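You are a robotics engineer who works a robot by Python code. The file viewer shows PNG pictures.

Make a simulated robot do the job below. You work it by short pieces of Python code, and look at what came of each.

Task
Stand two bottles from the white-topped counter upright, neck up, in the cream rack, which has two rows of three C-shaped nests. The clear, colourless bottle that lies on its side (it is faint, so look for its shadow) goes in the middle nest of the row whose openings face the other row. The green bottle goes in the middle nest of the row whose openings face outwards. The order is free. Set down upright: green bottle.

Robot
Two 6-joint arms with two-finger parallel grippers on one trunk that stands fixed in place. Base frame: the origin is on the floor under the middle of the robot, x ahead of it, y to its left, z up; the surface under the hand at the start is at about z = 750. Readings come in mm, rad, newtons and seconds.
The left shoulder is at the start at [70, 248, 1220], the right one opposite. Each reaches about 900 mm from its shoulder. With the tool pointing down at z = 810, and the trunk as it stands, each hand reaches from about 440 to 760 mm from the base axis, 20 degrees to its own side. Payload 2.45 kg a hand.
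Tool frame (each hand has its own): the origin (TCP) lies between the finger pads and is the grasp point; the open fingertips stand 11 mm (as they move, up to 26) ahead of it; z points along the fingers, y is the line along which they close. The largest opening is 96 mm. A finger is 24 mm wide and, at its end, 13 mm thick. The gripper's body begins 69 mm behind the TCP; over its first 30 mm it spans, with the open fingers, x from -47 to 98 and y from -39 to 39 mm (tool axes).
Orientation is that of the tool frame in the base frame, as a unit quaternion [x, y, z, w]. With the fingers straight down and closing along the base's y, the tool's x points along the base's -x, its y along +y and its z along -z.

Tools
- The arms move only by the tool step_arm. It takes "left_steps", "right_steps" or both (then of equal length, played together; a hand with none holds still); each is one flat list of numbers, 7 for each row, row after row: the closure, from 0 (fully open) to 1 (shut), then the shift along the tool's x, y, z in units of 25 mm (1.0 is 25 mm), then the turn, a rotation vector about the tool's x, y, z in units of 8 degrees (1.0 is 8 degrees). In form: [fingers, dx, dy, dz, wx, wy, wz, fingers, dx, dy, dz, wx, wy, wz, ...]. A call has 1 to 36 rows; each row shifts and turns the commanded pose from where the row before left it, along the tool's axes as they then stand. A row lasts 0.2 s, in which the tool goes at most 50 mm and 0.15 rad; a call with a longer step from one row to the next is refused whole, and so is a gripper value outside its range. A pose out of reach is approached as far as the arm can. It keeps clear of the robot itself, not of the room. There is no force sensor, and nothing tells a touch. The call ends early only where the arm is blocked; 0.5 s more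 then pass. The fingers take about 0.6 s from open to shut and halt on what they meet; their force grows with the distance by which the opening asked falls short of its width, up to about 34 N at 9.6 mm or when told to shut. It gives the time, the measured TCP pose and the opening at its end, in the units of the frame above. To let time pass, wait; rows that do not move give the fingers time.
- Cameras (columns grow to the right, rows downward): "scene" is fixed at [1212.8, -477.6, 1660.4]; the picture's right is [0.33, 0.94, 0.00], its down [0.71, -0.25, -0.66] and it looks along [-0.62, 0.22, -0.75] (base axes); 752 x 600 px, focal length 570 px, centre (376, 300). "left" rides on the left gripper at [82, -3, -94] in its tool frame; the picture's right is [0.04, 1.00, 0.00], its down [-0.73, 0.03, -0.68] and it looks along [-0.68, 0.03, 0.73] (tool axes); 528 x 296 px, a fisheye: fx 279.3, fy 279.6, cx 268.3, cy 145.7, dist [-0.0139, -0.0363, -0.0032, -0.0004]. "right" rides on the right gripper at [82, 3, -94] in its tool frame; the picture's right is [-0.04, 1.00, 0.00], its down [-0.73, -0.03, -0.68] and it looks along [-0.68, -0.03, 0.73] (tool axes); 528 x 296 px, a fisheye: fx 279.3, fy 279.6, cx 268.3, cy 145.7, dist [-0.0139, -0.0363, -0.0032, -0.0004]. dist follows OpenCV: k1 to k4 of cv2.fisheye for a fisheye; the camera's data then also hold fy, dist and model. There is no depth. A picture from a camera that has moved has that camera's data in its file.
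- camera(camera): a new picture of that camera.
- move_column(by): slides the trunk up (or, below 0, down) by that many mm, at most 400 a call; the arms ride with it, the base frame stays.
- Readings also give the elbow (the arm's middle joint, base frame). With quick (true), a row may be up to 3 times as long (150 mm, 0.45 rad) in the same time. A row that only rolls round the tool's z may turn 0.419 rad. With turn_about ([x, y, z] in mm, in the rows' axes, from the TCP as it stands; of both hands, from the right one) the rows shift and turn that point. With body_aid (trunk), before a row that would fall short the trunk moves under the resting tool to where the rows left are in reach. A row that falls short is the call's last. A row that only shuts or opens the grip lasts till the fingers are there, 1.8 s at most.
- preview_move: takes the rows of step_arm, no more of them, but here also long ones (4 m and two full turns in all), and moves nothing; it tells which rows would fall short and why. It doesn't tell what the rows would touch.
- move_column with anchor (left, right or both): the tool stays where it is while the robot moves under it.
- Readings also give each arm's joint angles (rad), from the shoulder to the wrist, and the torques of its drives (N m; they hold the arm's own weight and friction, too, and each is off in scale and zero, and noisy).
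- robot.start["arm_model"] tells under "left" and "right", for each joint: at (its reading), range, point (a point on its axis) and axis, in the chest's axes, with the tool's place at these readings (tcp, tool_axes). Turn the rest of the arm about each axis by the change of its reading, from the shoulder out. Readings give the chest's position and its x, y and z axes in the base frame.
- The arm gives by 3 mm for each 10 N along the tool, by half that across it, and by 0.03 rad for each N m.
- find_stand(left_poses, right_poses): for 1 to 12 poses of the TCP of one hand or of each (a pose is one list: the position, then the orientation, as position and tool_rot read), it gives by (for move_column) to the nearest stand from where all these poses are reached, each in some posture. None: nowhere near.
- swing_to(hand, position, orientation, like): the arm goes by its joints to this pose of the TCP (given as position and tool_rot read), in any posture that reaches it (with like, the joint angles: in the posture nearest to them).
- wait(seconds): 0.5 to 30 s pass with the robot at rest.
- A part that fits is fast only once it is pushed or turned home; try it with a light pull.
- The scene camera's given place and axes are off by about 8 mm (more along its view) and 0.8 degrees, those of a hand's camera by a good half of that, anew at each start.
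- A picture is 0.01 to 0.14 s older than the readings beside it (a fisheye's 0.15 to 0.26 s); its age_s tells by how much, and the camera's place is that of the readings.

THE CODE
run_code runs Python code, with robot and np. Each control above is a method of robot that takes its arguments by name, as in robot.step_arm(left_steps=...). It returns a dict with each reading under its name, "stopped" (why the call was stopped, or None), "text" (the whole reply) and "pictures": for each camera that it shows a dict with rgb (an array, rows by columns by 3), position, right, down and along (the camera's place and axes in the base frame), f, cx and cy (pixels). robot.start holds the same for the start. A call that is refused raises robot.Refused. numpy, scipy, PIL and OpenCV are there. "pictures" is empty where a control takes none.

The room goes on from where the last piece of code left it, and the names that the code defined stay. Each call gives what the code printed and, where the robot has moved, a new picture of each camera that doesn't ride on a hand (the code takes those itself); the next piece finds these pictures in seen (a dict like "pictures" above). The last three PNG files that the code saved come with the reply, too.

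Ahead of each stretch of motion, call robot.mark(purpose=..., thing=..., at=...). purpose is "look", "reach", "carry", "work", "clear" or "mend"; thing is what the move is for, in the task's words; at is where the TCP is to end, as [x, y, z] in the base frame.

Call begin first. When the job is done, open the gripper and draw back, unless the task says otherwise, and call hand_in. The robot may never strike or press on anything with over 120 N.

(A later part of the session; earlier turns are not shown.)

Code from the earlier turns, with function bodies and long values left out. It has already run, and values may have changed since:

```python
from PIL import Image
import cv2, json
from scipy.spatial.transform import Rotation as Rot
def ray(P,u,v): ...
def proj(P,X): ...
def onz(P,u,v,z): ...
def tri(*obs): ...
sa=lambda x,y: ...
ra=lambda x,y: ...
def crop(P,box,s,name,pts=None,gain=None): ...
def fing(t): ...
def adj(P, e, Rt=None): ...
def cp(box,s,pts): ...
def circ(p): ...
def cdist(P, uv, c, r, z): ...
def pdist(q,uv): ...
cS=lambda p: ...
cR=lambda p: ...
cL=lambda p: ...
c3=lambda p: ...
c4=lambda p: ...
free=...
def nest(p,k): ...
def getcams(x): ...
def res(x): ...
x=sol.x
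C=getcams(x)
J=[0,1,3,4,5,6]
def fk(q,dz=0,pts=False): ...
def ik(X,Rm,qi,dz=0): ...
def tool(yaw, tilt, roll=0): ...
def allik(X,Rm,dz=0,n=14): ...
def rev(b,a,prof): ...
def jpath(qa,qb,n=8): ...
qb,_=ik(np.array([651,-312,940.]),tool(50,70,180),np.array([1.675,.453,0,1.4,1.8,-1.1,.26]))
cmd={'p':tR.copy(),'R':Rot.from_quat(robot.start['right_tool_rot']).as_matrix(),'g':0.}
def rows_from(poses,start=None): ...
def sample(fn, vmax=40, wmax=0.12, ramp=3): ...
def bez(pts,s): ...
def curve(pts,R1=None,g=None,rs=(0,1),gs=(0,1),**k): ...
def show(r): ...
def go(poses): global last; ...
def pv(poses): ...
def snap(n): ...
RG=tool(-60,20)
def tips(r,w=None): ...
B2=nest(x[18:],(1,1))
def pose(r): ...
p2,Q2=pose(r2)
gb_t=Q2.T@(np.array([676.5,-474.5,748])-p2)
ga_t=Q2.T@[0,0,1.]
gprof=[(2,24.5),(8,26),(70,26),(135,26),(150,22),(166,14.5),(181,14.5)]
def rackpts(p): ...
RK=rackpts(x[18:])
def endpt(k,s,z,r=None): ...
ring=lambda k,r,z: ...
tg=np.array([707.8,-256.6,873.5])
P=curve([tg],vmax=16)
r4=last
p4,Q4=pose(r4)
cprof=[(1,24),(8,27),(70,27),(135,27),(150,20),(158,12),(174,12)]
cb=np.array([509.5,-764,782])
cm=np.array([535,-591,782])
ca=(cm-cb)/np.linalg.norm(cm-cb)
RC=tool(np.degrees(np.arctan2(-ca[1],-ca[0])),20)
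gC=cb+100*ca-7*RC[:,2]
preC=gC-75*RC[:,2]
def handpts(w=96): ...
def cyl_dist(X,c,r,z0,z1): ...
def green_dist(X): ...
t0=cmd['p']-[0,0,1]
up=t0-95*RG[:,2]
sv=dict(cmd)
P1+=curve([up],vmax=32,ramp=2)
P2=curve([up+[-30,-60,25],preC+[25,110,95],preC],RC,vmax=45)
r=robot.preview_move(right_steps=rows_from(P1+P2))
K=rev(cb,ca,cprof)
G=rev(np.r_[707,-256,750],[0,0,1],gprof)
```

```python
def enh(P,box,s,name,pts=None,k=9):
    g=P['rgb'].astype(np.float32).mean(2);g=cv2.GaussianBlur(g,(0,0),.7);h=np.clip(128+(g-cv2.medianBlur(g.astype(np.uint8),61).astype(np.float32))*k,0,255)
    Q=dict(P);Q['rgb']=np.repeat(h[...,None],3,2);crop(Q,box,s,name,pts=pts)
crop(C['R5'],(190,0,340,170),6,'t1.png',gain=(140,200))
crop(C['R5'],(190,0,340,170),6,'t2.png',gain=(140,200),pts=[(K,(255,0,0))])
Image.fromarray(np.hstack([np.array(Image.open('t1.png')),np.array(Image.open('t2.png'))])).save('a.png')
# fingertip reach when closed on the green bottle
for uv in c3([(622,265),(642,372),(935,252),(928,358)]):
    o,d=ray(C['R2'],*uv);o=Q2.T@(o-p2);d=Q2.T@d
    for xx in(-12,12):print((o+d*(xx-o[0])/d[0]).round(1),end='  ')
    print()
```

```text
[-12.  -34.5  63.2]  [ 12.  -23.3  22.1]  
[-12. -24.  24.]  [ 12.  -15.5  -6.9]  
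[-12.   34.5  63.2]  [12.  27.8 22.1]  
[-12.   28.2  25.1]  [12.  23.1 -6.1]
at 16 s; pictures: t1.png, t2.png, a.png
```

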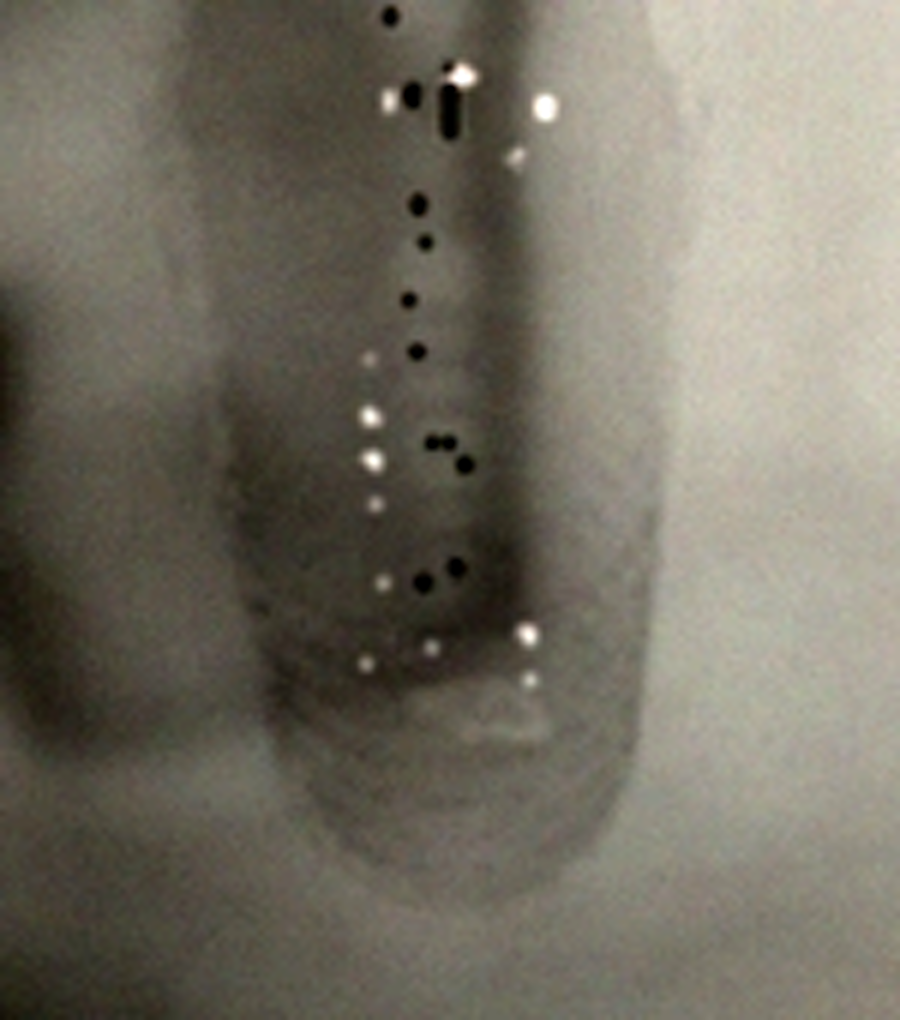

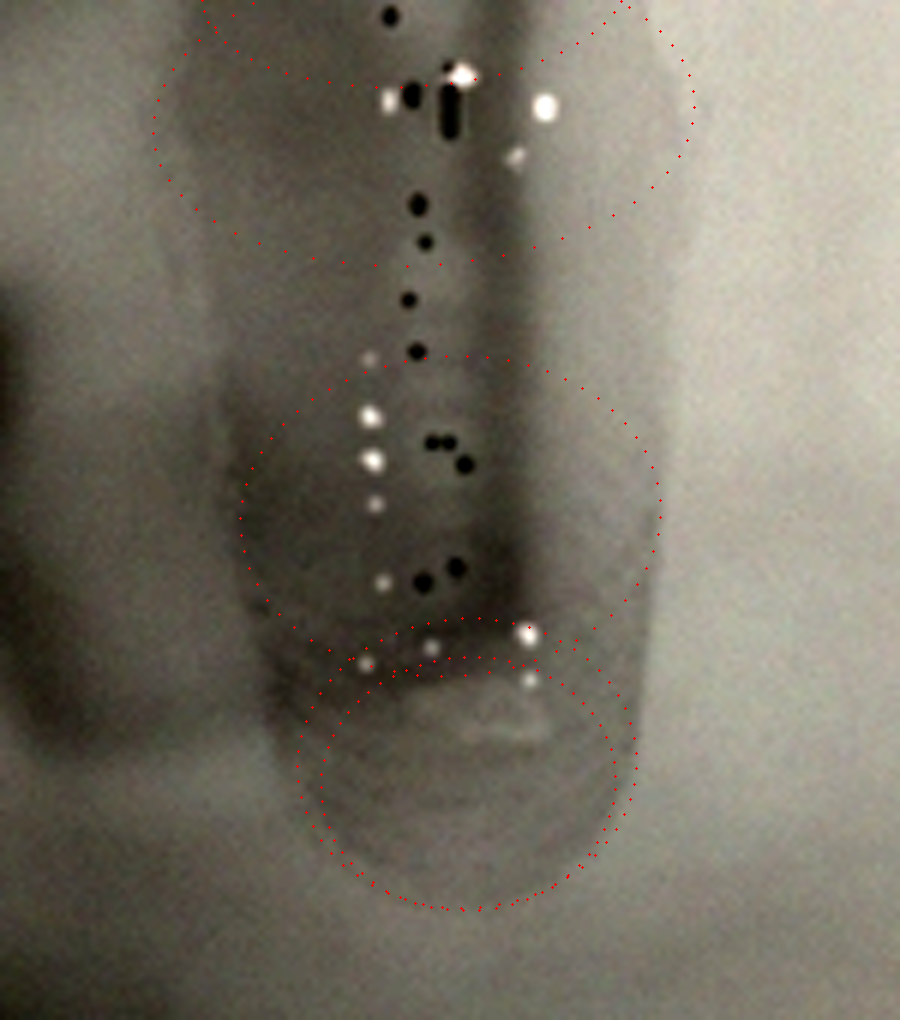

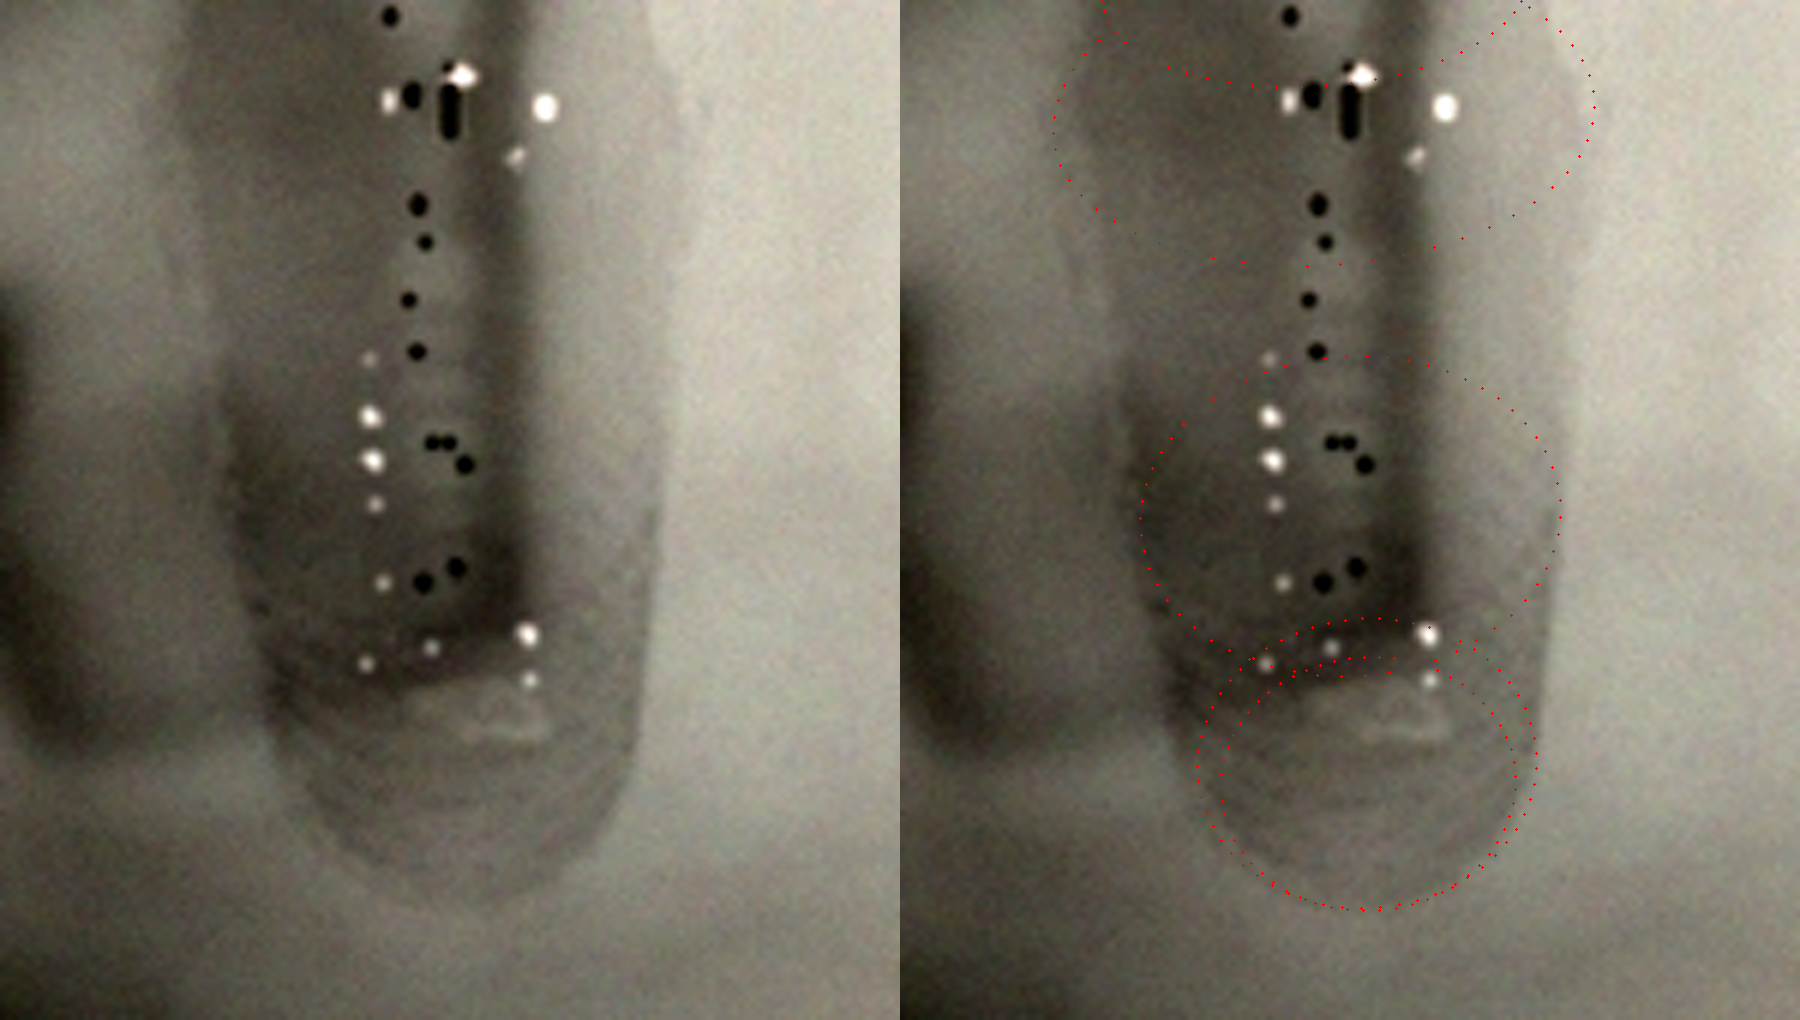

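```python
P=curve([gC],g=0.1,vmax=24)
P+=[(gC,RC,0.54)]*3
go(P);r6=last
snap('R6');snap('S6')
crop(C['R6'],(0,0,528,296),3,'a.png',pts=[(K,(255,0,0))],gain=(60,220))
crop(C['S6'],(60,320,240,430),8,'b.png',gain=(100,230),pts=[(K,(255,0,0))])
```

```text
t 18.8 stopped None pos [522.8, -662.2, 791.7] cmd [ 524.4 -662.7  788.6] rot err deg [-0.17 -0.08 -0.08] width 49.6 q [1.717, 0.686, 0.0, 1.108, 2.309, 0.538, -1.395] tq [20.23, -3.07, 0.2, -3.48, -0.22, -0.08, 0.03] chest [4.4, -1.1, 1219.7]
at 19 s; pictures: scene, a.png, b.png
```

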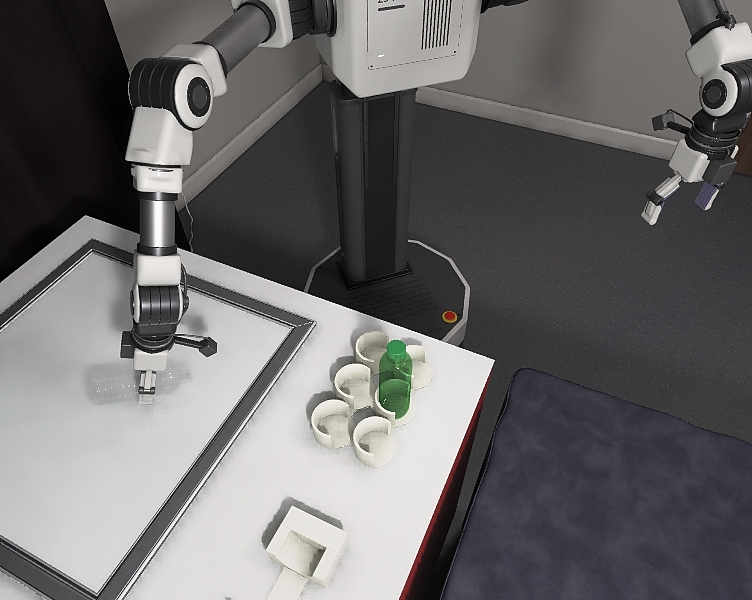

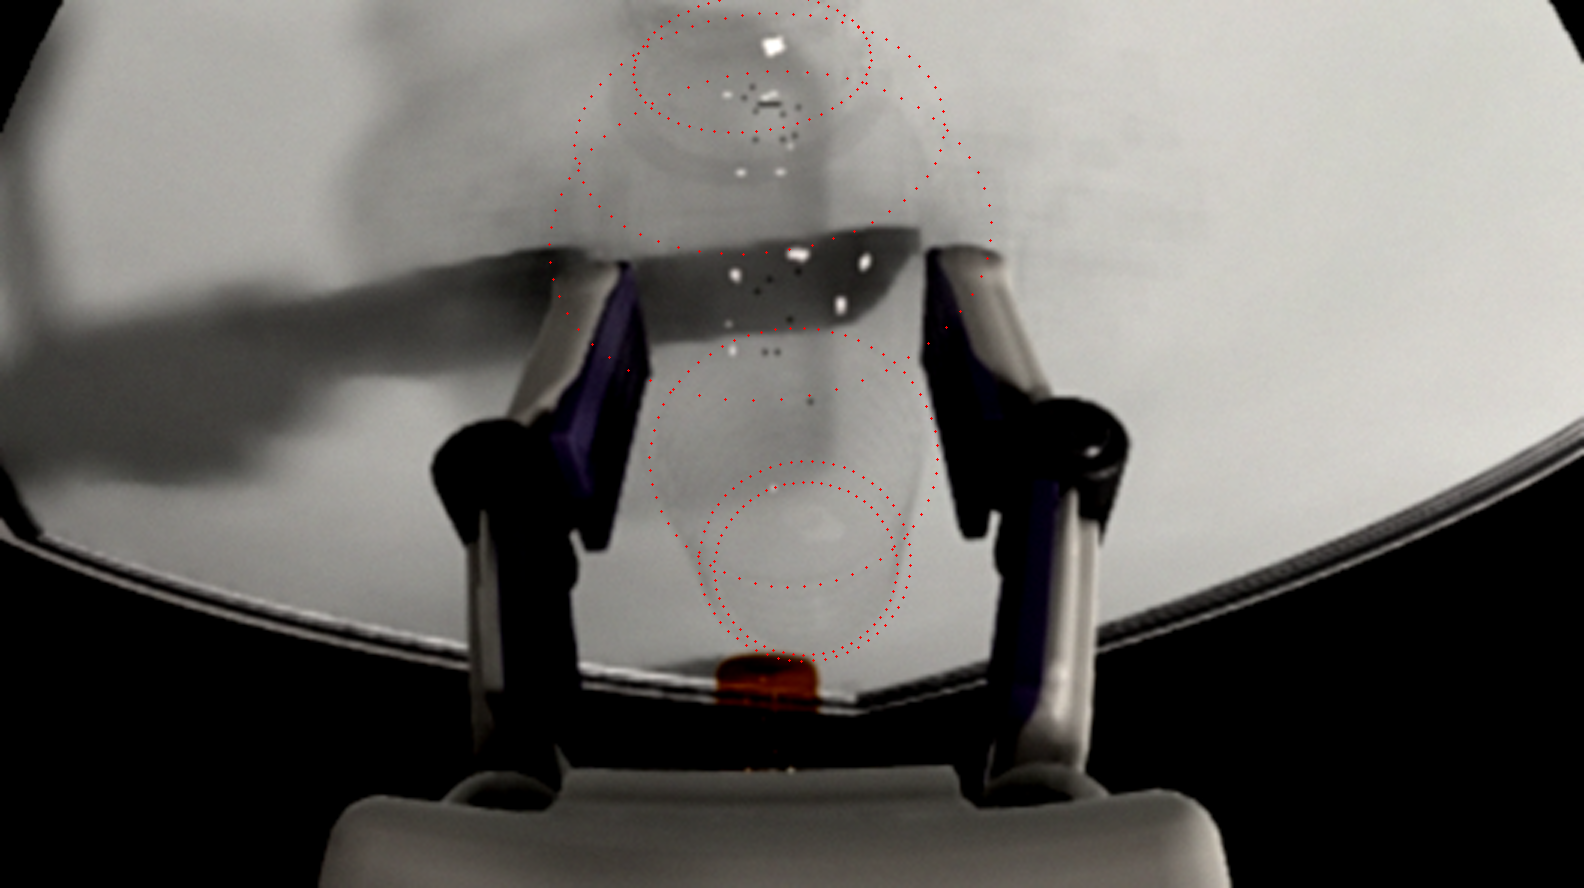

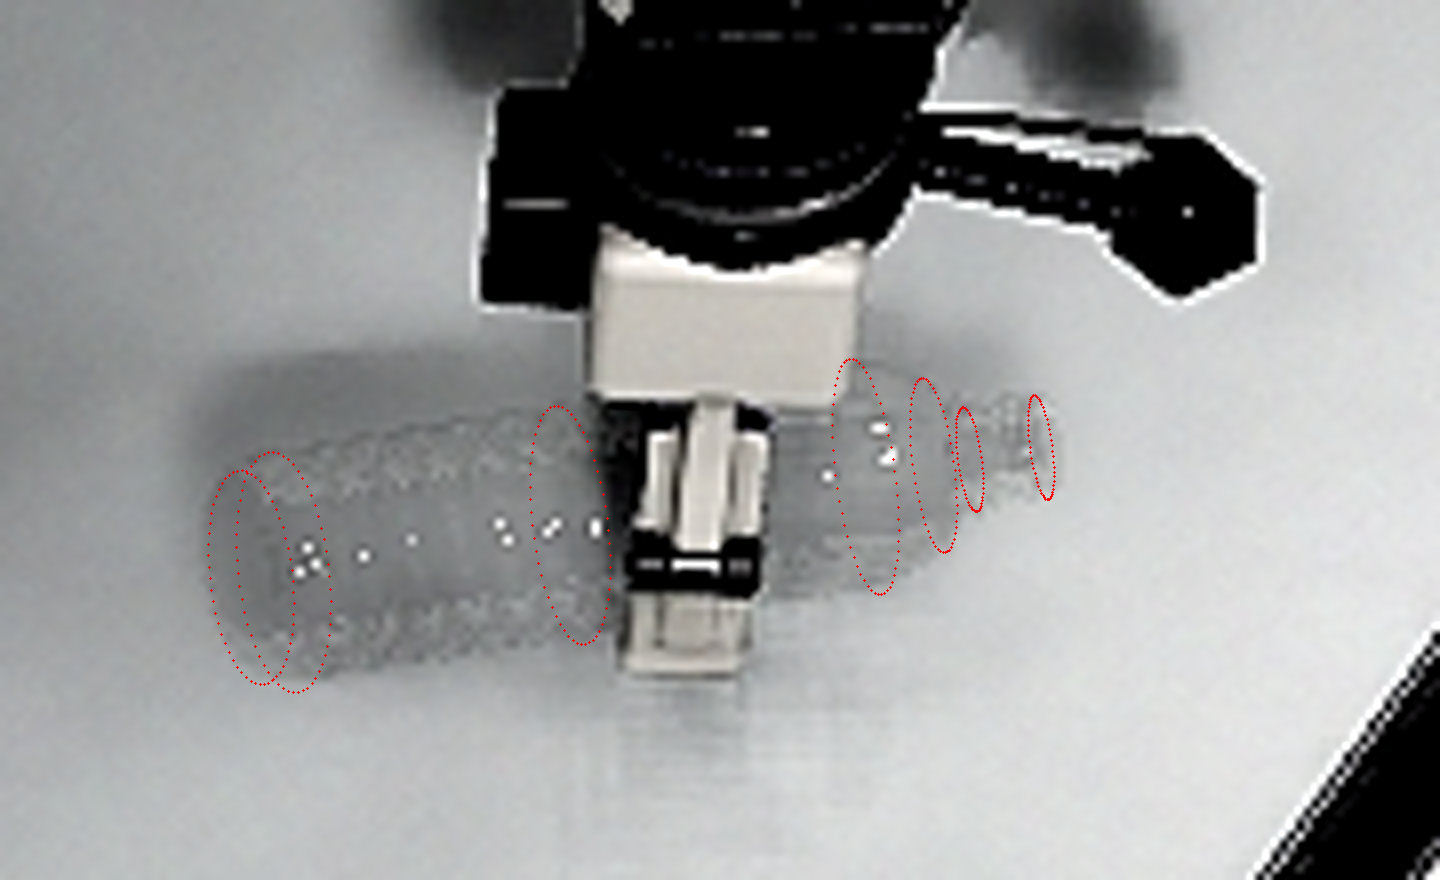

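```python
p6,Q6=pose(r6)
cb_t=Q6.T@(cb-p6);ca_t=Q6.T@ca;print(cb_t,ca_t)
cb_t[1]=0;ca_t[1]=0;ca_t/=np.linalg.norm(ca_t)
tl=np.degrees(np.arctan2(ca_t[0],-ca_t[2]));RP=tool(50,tl,180);print(tl,RP@ca_t)
A2=np.array([650.4,-312.6])
hovC=np.r_[A2,830]-RP@cb_t;lift=gC+[12,25,112]
qn=np.array(r6['right_joint angles'])
qa,e1=ik(lift,RC,qn);qb,e2=ik(hovC,RP,qb);print(hovC,qa,qb,e1,e2)
Kt=rev(cb_t,ca_t,cprof)
for s in np.linspace(0,1,13):
    X,Rm,JP=fk(qa+(qb-qa)*s,pts=True);Kw=X+Kt@Rm.T;H=X+handpts(52)@Rm.T;al=np.vstack([Kw,H])
    print(X.round(),'low',al[:,2].min().round(),'rack',round(min(cyl_dist(al,nest(x[18:],(i,j)),38,748,788) for i in(0,1) for j in range(3))),'green',round(green_dist(al)))
fin=np.r_[A2,750]-RP@cb_t;print(fin,ik(fin,RP,qb),'open hand to green',green_dist(fin+handpts()@RP.T),'low',(fin+handpts()@RP.T)[:,2].min())
PL=curve([gC+[0,0,60],lift],vmax=35,ramp=2)
print(robot.preview_move(right_steps=rows_from(PL))['text'])
```

```text
[-93.017   1.81   44.484] [ 0.939 -0.001 -0.345]
69.84107428986016 [-0.  0.  1.]
[ 644.163 -320.033  932.649] [ 2.027  0.707  0.     1.292  2.133  0.716 -1.29 ] [ 1.874  0.542  0.     1.509  1.574 -1.035  0.341] 2.619087794402257e-13 2.622655787943986e-13
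[ 536. -638.  901.] low 864.0 rack 215 green 255
[ 563. -629.  893.] low 854.0 rack 199 green 240
[ 588. -615.  887.] low 843.0 rack 184 green 224
[ 611. -596.  884.] low 832.0 rack 160 green 206
[ 632. -574.  882.] low 822.0 rack 140 green 187
[ 649. -547.  881.] low 813.0 rack 126 green 168
[ 663. -517.  883.] low 804.0 rack 107 green 154
[ 672. -485.  886.] low 798.0 rack 93 green 139
[ 676. -451.  892.] low 795.0 rack 71 green 114
[ 675. -417.  899.] low 797.0 rack 35 green 92
[ 669. -383.  908.] low 803.0 rack 15 green 67
[ 659. -350.  919.] low 814.0 rack 26 green 49
[ 644. -320.  933.] low 831.0 rack 43 green 27
[ 644.163 -320.033  852.649] (array([ 1.64 ,  0.474,  0.   ,  1.325,  1.667, -1.138,  0.323]), np.float64(4.366895381426583e-13)) open hand to green 56.34162272209073 low 832.3072480295757
every row is in reach
at 19 s; pictures: scene
```

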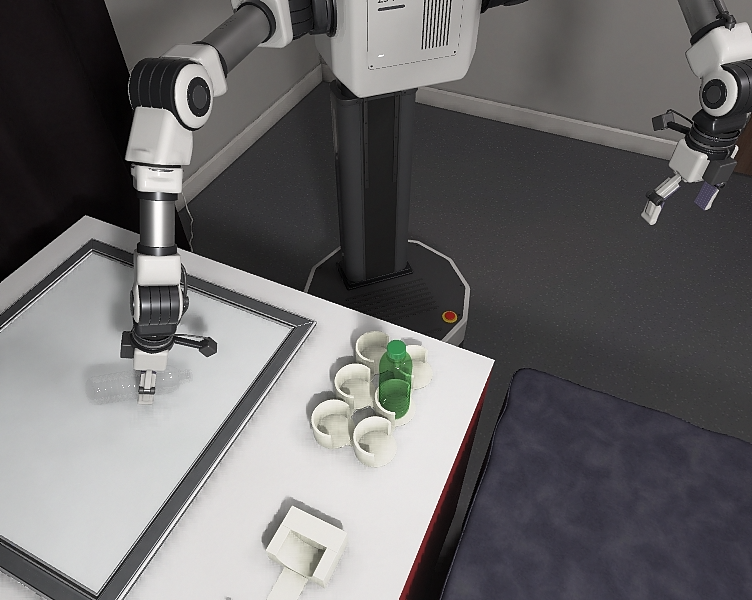

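```python
hovC=np.r_[A2,848]-RP@cb_t;lift=gC+[14,30,150]
qa,e1=ik(lift,RC,qn);qb,e2=ik(hovC,RP,qb)
cl=[]
for s in np.linspace(0,1,25):
    X,Rm=fk(qa+(qb-qa)*s);al=np.vstack([X+Kt@Rm.T,X+handpts(52)@Rm.T]);cl.append([al[:,2].min(),green_dist(al)])
print(np.min(cl,0),qa,qb)
PL=curve([gC+[0,0,80],lift],vmax=40,ramp=2)
robot.mark(purpose='carry',thing='clear bottle',at=list(map(float,fin)))
go(PL);r7=last
snap('R7')
assert abs(r7['right_width']-49.6)<2
last=robot.swing_to(hand='right',position=list(map(float,hovC)),orientation=list(map(float,Rot.from_matrix(RP).as_quat())),like=list(map(float,qb)))
cmd.update(p=hovC,R=RP);show(last);r8=last
snap('R8');snap('S8')
p8,Q8=pose(r8);K=p8+Kt@Q8.T;print(p8+Q8@cb_t,Q8@ca_t)
crop(C['R8'],(0,0,528,296),3,'a.png',pts=[(K,(255,0,0)),(RK,(0,0,255))])
crop(C['S8'],(290,260,450,470),6,'b.png',pts=[(K,(255,0,0)),(RK,(0,0,255))])
crop(C['S8'],(290,260,450,470),6,'c.png')
```

```text
[820.043  27.183] [ 2.127  0.716  0.     1.336  2.104  0.785 -1.285] [ 1.926  0.557  0.     1.541  1.551 -1.009  0.355]
t 20.3 stopped None pos [536.5, -633.6, 939.3] cmd [ 538.4 -632.7  938.6] rot err deg [ 0.07 -0.02 -0.1 ] width 49.6 q [2.157, 0.735, 0.0, 1.372, 2.058, 0.789, -1.253] tq [20.76, -12.83, 0.26, -3.56, -0.32, 0.06, 0.0] chest [4.8, -2.3, 1220.1]
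Traceback (most recent call last):
  File "code19", line 13, in <module>
    last=robot.swing_to(hand='right',position=list(map(float,hovC)),orientation=list(map(float,Rot.from_matrix(RP).as_quat())),like=list(map(float,qb)))
Refused: it found no way there; nothing moved
at 20 s; pictures: scene
```

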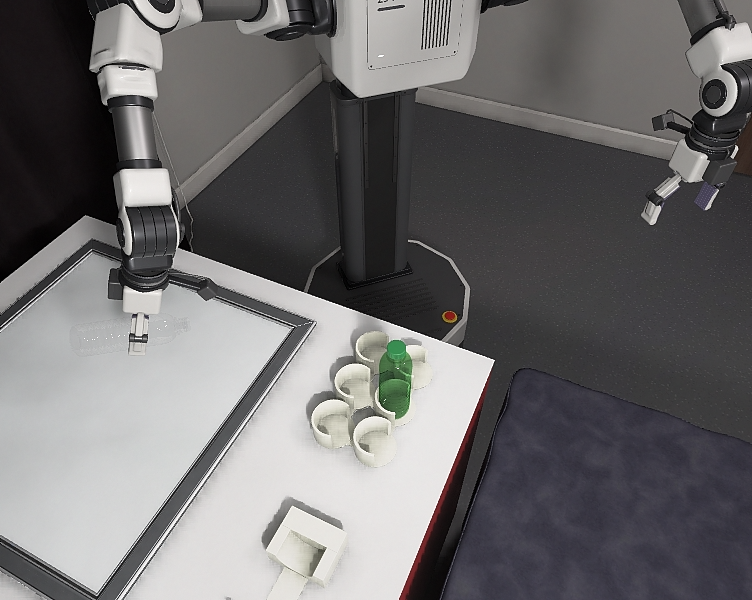

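```python
cmd.update(p=lift,R=RC)
def jrows(qa,qb,p1,R1,**k):
    Xa,Ra=fk(qa);Xb,Rb=fk(qb);p0,R0_,g=cmd['p'],cmd['R'],cmd['g']
    wa=Rot.from_matrix(R0_@Ra.T).as_rotvec();wb=Rot.from_matrix(R1@Rb.T).as_rotvec()
    def fn(s):
        X,Rm=fk(qa+(qb-qa)*s);return X+(1-s)*(p0-Xa)+s*(p1-Xb),Rot.from_rotvec((1-s)*wa+s*wb).as_matrix()@Rm,g
    return sample(fn,**k)
PJ=jrows(qa,qb,hovC,RP)
r=robot.preview_move(right_steps=rows_from(PJ));print(len(PJ),{k:v for k,v in r.items() if k!='pictures'})
print(robot.find_stand(right_poses=[list(map(float,np.r_[hovC,Rot.from_matrix(RP).as_quat()])),list(map(float,np.r_[fin,Rot.from_matrix(RP).as_quat()]))])['text'])
print(r7['text'])
```

```text
19 {'stopped': None, 'text': 'every row is in reach', 'every row is in reach': ''}
by: -100.0
time_s: 20.3
left_position: [682.1, 247.0, 1050.7]
left_tool_rot: [0.0, 1.0, 0.001, 0.0]
left_width: 96.0
left_joint angles: [2.169, 0.0, 0.0, 1.183, 0.0, -0.981, 0.0]
left_joint torques: [23.65, 0.78, -0.97, -6.66, -0.36, -0.02, -0.24]
left_elbow: [395.8, 246.0, 1407.6]
right_position: [536.5, -633.6, 939.3]
right_tool_rot: [0.746, 0.643, -0.131, 0.113]
right_width: 49.6
right_joint angles: [2.157, 0.735, 0.0, 1.372, 2.058, 0.789, -1.253]
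right_joint torques: [20.76, -12.83, 0.26, -3.56, -0.32, 0.06, 0.0]
right_elbow: [320.8, -497.7, 1349.5]
right joints allow a turn about the tool's z of: [4.189, -1.745]
trunk travel left (down, up): [-704.0, 136.0]
chest position: [4.8, -2.3, 1220.1]
chest axes: [[1.0, -0.0001, -0.0045], [0.0001, 1.0, 0.0014], [0.0045, -0.0014, 1.0]]
at 20 s; pictures: scene
```

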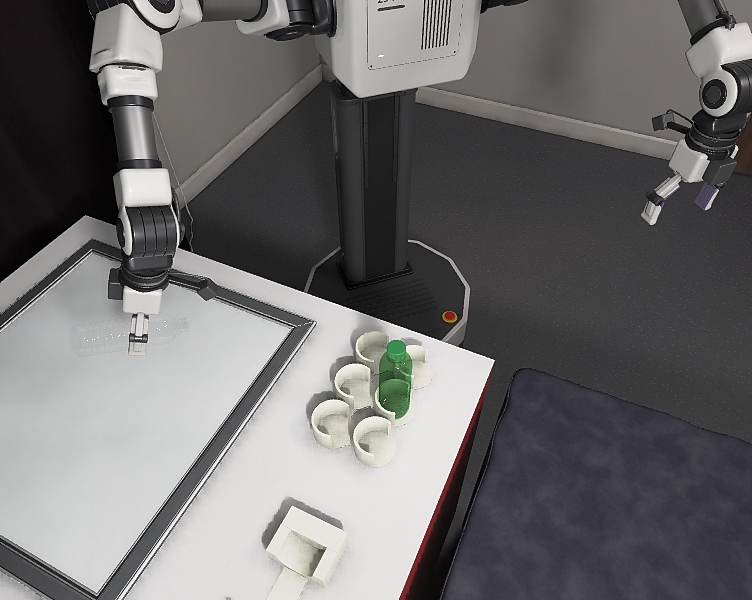

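```python
fs=lambda X,Rm:robot.find_stand(right_poses=[list(map(float,np.r_[X,Rot.from_matrix(Rm).as_quat()]))])['text']
print('hover',fs(hovC,RP),'| final',fs(fin,RP),'| now',fs(lift,RC))
for yaw in(30,40,60,70):print(yaw,fs(hovC,tool(yaw,tl,180)),fs(fin,tool(yaw,tl,180)))
sv=dict(cmd);cmd.update(p=hovC,R=RP);PD=curve([fin],vmax=25);cmd.update(p=fin);PB=curve([fin-90*RP[:,2]],vmax=40,ramp=1);cmd.update(sv)
print(len(PJ+PD+PB),robot.preview_move(right_steps=rows_from(PJ+PD+PB))['text'])
# which wrist posture does the preview end in? roll limits tell
for ang in(-170,-60,60,130,170):
    rows=rows_from(PJ)+[cmd['g'],0,0,0,0,0,ang/8]
    print(ang,robot.preview_move(right_steps=rows)['text'])
```

```text
hover by: 0.0 | final by: -100.0 | now by: -100.0
30 by: 0.0 by: 0.0
40 by: 0.0 by: 0.0
60 by: -100.0 by: -200.0
70 by: -200.0 by: -300.0
28 every row is in reach
-170 every row is in reach
-60 every row is in reach
60 every row is in reach
130 every row is in reach
170 right hand would fall short: row 20 (row 20: joint 6 at its end (1 is at the shoulder); short by 1.0 mm and 0.279 rad; another posture of the arm reaches the last pose; with body_aid the robot looks for a place from which the rows are in reach)
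at 20 s; pictures: scene
```

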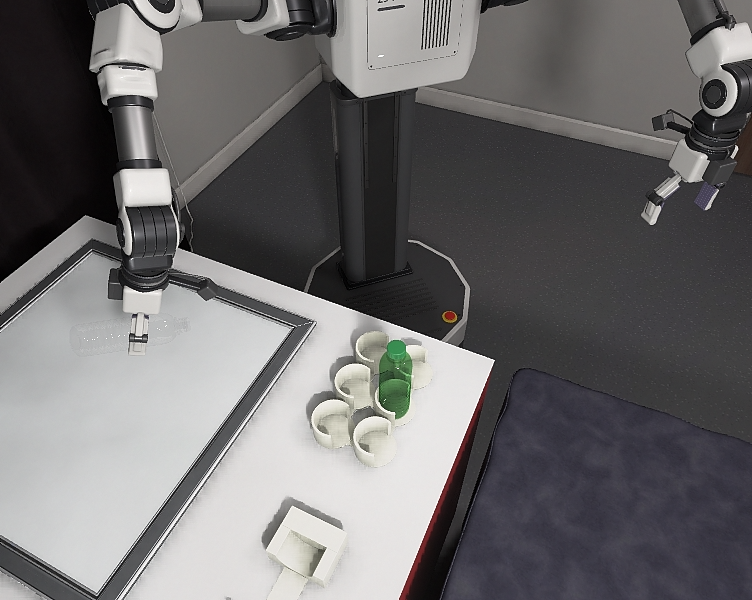

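```python
RP=tool(42,tl,180)
hovC=np.r_[A2,808]-RP@cb_t;fin=np.r_[A2,750]-RP@cb_t
qc,_=ik(hovC,RP,qb);qv,_=ik(hovC+[-6,-8,65],RP,qb)
def jbez(Q,p1,R1,**k):
    Xa,Ra=fk(Q[0]);Xb,Rb=fk(Q[-1]);p0,R0_,g=cmd['p'],cmd['R'],cmd['g']
    wa=Rot.from_matrix(R0_@Ra.T).as_rotvec();wb=Rot.from_matrix(R1@Rb.T).as_rotvec()
    def fn(s):
        X,Rm=fk(bez(Q,s));return X+(1-s)*(p0-Xa)+s*(p1-Xb),Rot.from_rotvec((1-s)*wa+s*wb).as_matrix()@Rm,g
    return sample(fn,**k)
PJ=jbez([qa,qv,qc],hovC,RP,wmax=.125)
q=np.array(r7['right_joint angles'])
for X,Rm,g in PJ:
    al=np.vstack([X+Kt@Rm.T,X+handpts(52)@Rm.T]);q,e=ik(X,Rm,q)
    print(X.round(),'low',al[:,2].min().round(),'rack',round(min(cyl_dist(al,nest(x[18:],(i,j)),38,748,788) for i in(0,1) for j in range(3))),'green',round(green_dist(al)),q[J].round(2))
print(robot.preview_move(right_steps=rows_from(PJ))['text'])
print(robot.preview_move(right_steps=rows_from(PJ)+[cmd['g'],0,0,0,0,0,175/8])['text'])
```

```text
[ 545. -630.  936.] low 898.0 rack 234 green 257 [ 2.13  0.71  1.34  2.09  0.75 -1.25]
[ 557. -622.  931.] low 891.0 rack 225 green 247 [ 2.12  0.71  1.36  2.08  0.66 -1.18]
[ 576. -609.  924.] low 880.0 rack 205 green 232 [ 2.11  0.7   1.39  2.05  0.54 -1.07]
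[ 593. -594.  919.] low 869.0 rack 186 green 218 [ 2.11  0.69  1.41  2.02  0.42 -0.96]
[ 609. -576.  915.] low 859.0 rack 170 green 204 [ 2.1   0.68  1.44  1.99  0.3  -0.86]
[ 623. -557.  912.] low 849.0 rack 158 green 189 [ 2.09  0.67  1.46  1.97  0.19 -0.76]
[ 635. -535.  911.] low 840.0 rack 143 green 175 [ 2.08  0.66  1.48  1.94  0.07 -0.65]
[ 644. -513.  911.] low 832.0 rack 130 green 164 [ 2.07  0.66  1.5   1.92 -0.05 -0.56]
[ 652. -490.  911.] low 826.0 rack 123 green 150 [ 2.06  0.65  1.52  1.9  -0.16 -0.46]
[ 657. -467.  913.] low 821.0 rack 104 green 134 [ 2.04  0.64  1.54  1.88 -0.27 -0.37]
[ 660. -444.  916.] low 818.0 rack 86 green 120 [ 2.03  0.63  1.56  1.86 -0.38 -0.27]
[ 661. -421.  918.] low 817.0 rack 57 green 102 [ 2.01  0.61  1.57  1.84 -0.48 -0.19]
[ 660. -399.  922.] low 817.0 rack 37 green 87 [ 2.    0.6   1.59  1.82 -0.59 -0.1 ]
[ 658. -378.  925.] low 819.0 rack 31 green 74 [ 1.98  0.59  1.6   1.81 -0.69 -0.02]
[ 654. -357.  927.] low 821.0 rack 33 green 60 [ 1.95  0.57  1.61  1.79 -0.8   0.06]
[ 648. -338.  927.] low 823.0 rack 35 green 41 [ 1.92  0.56  1.61  1.79 -0.91  0.14]
[ 644. -325.  921.] low 819.0 rack 31 green 31 [ 1.88  0.54  1.6   1.79 -0.99  0.19]
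[ 643. -319.  911.] low 809.0 rack 21 green 27 [ 1.84  0.52  1.58  1.8  -1.03  0.2 ]
every row is in reach
right hand would fall short: row 19 (row 19: joint 6 at its end (1 is at the shoulder); short by 1.0 mm and 0.209 rad; another posture of the arm reaches the last pose; with body_aid the robot looks for a place from which the rows are in reach)
at 20 s; pictures: scene
```

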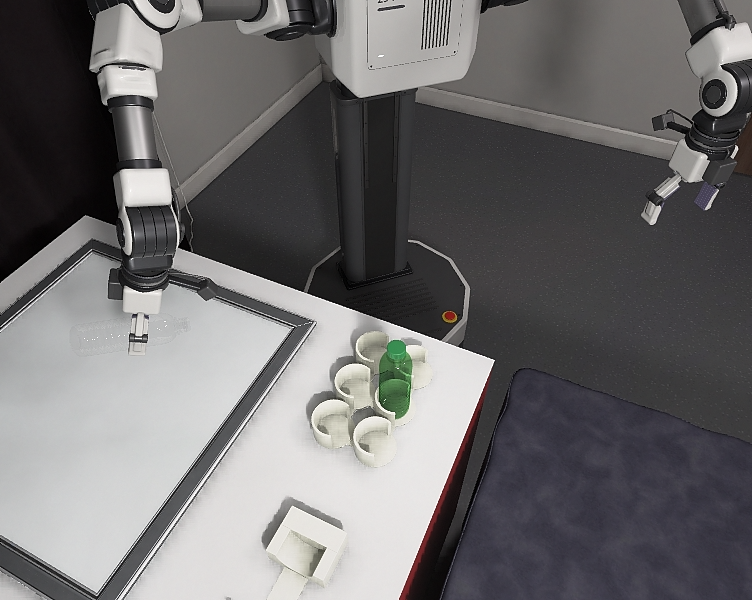

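```python
robot.mark(purpose='carry',thing='clear bottle',at=list(map(float,fin)))
go(PJ);r8=last
snap('R8');snap('S8')
p8,Q8=pose(r8);K=p8+Kt@Q8.T;print(p8+Q8@cb_t,Q8@ca_t)
crop(C['R8'],(0,0,528,296),3,'a.png',pts=[(K,(255,0,0)),(RK,(0,0,255))])
crop(C['S8'],(290,280,450,470),6,'b.png',pts=[(K,(255,0,0)),(RK,(0,0,255))])
crop(C['S8'],(290,280,450,470),6,'c.png')
```

```text
t 24.5 stopped None pos [641.2, -318.7, 912.8] cmd [ 643.2 -319.1  910.6] rot err deg [ 0.21 -0.18 -0.01] width 49.6 q [1.861, 0.532, 0.0, 1.616, 1.806, -1.031, 0.169] tq [23.06, -4.75, 0.41, -1.71, 0.05, -1.4, 0.06] chest [5.5, -1.0, 1220.3]
[ 648.736 -311.823  810.199] [-0.003 -0.004  1.   ]
at 25 s; pictures: scene, a.png, b.png, c.png
```

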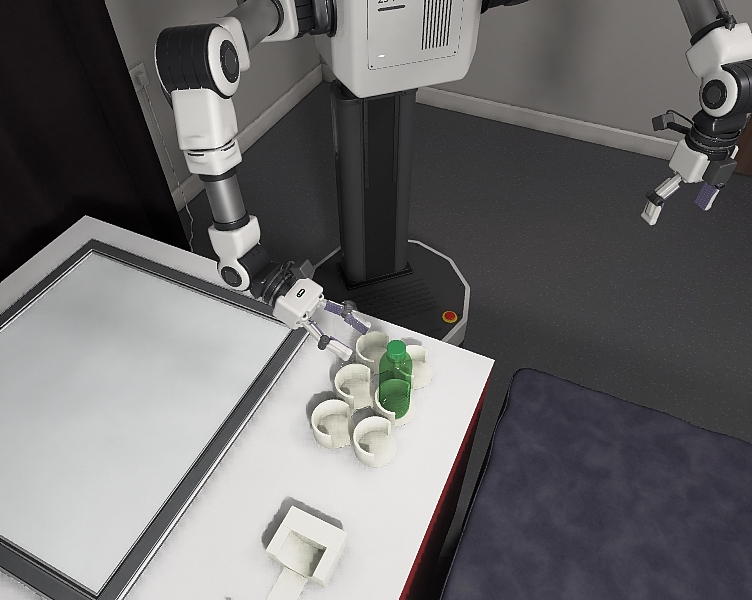

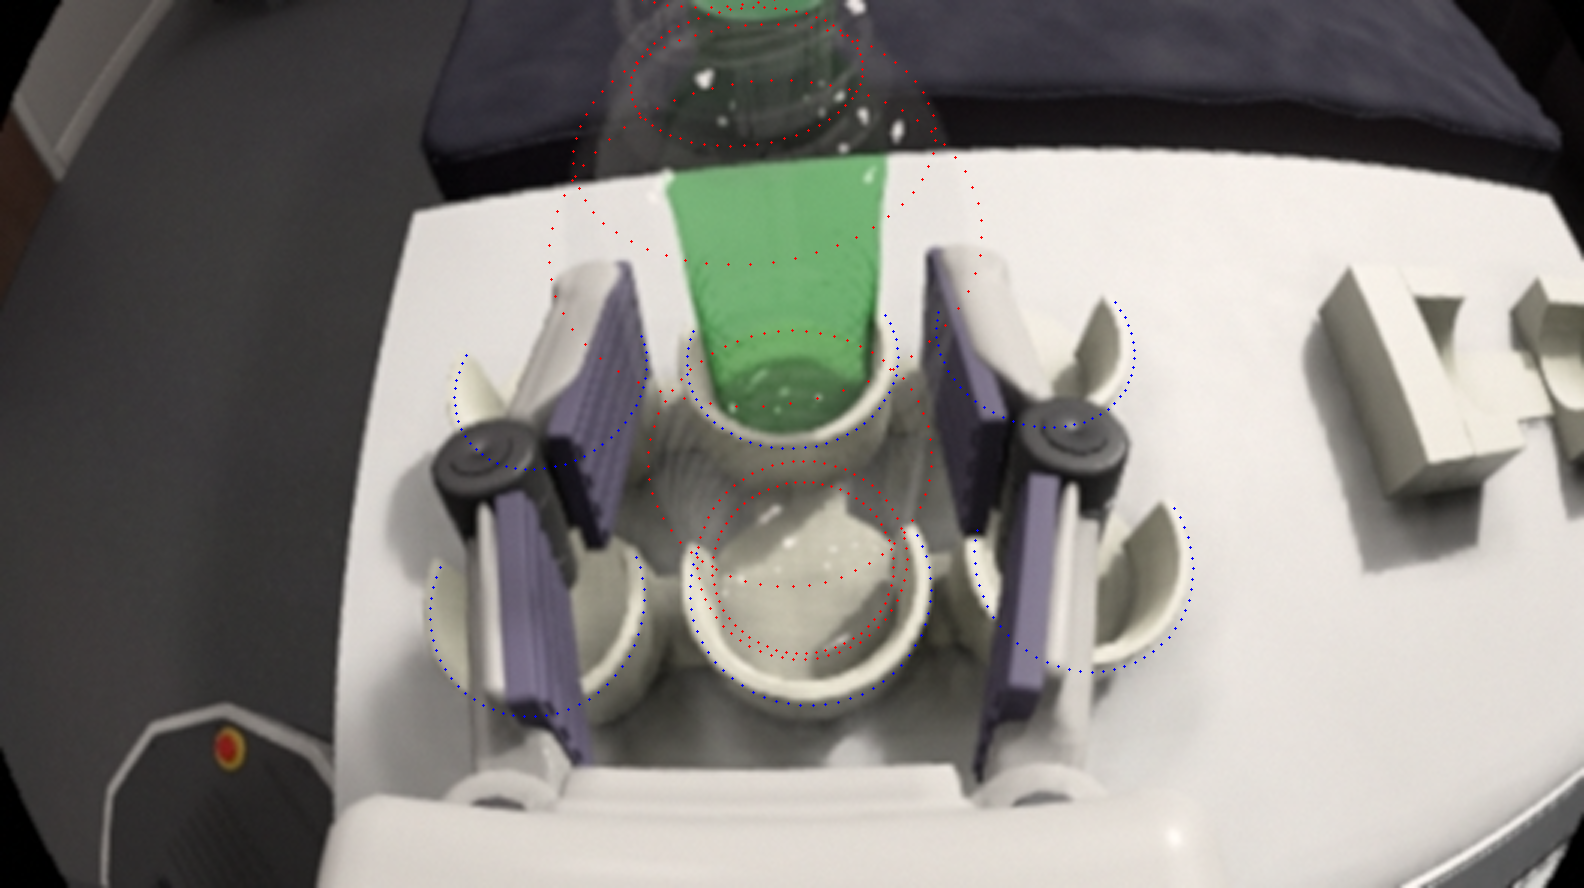

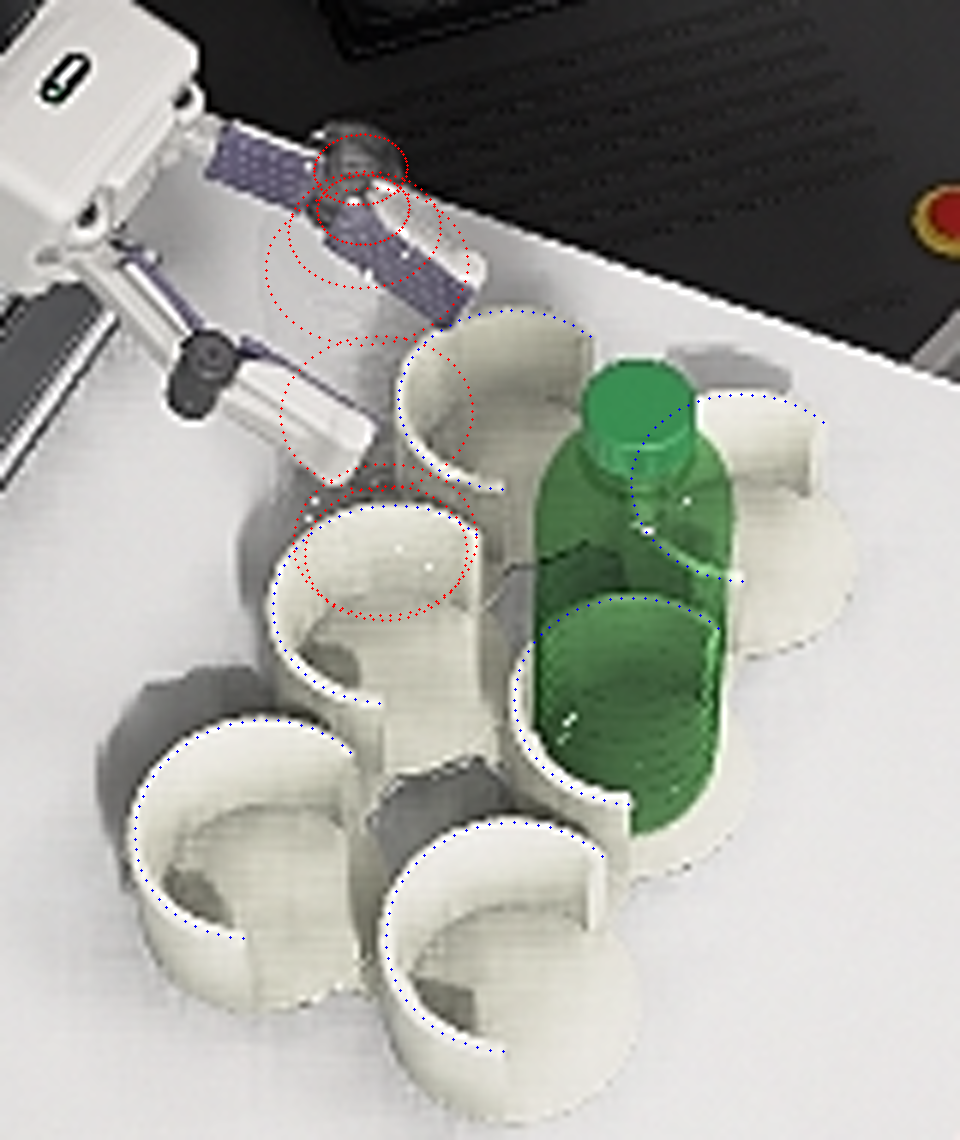

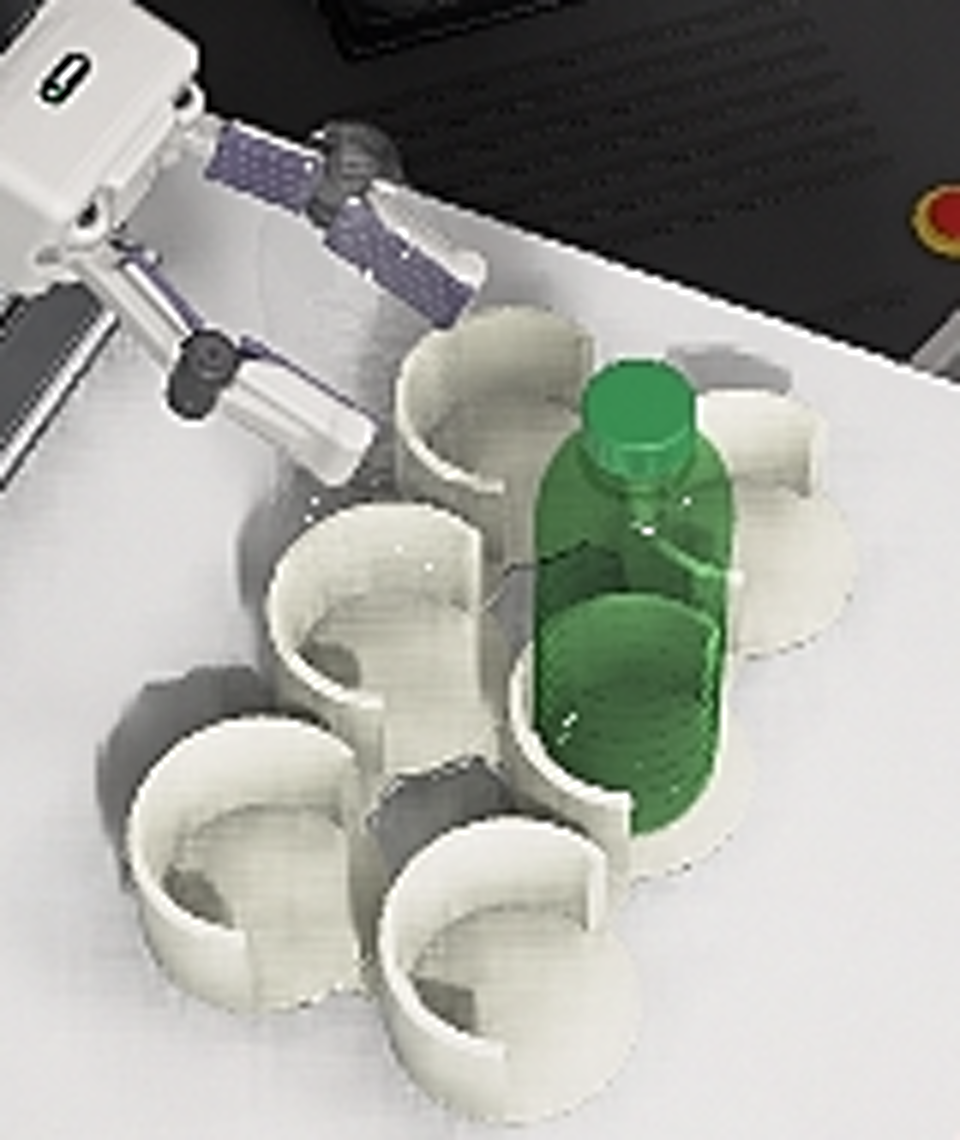

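```python
crop(C['R8'],(205,130,325,245),9,'t1.png',gain=(60,250))
crop(C['R8'],(205,130,325,245),9,'t2.png',gain=(60,250),pts=[(K,(255,0,0)),(RK,(0,0,255))])
# scene: difference to the picture without the bottle
a=C['S8']['rgb'].astype(np.float32).mean(2);b=C['S5']['rgb'].astype(np.float32).mean(2);b*=np.median(a[450:500,380:420])/np.median(b[450:500,380:420])
D=dict(C['S8']);D['rgb']=np.repeat(np.clip(128+5*(a-b),0,255)[...,None],3,2)
crop(D,(320,290,385,400),9,'u1.png');crop(D,(320,290,385,400),9,'u2.png',pts=[(K,(255,0,0))])
Image.fromarray(np.hstack([np.array(Image.open('u1.png')),np.array(Image.open('u2.png'))])).save('c.png')
Image.open('t1.png').save('a.png');Image.open('t2.png').save('b.png')
```

```text
at 25 s; pictures: c.png, a.png, b.png
```

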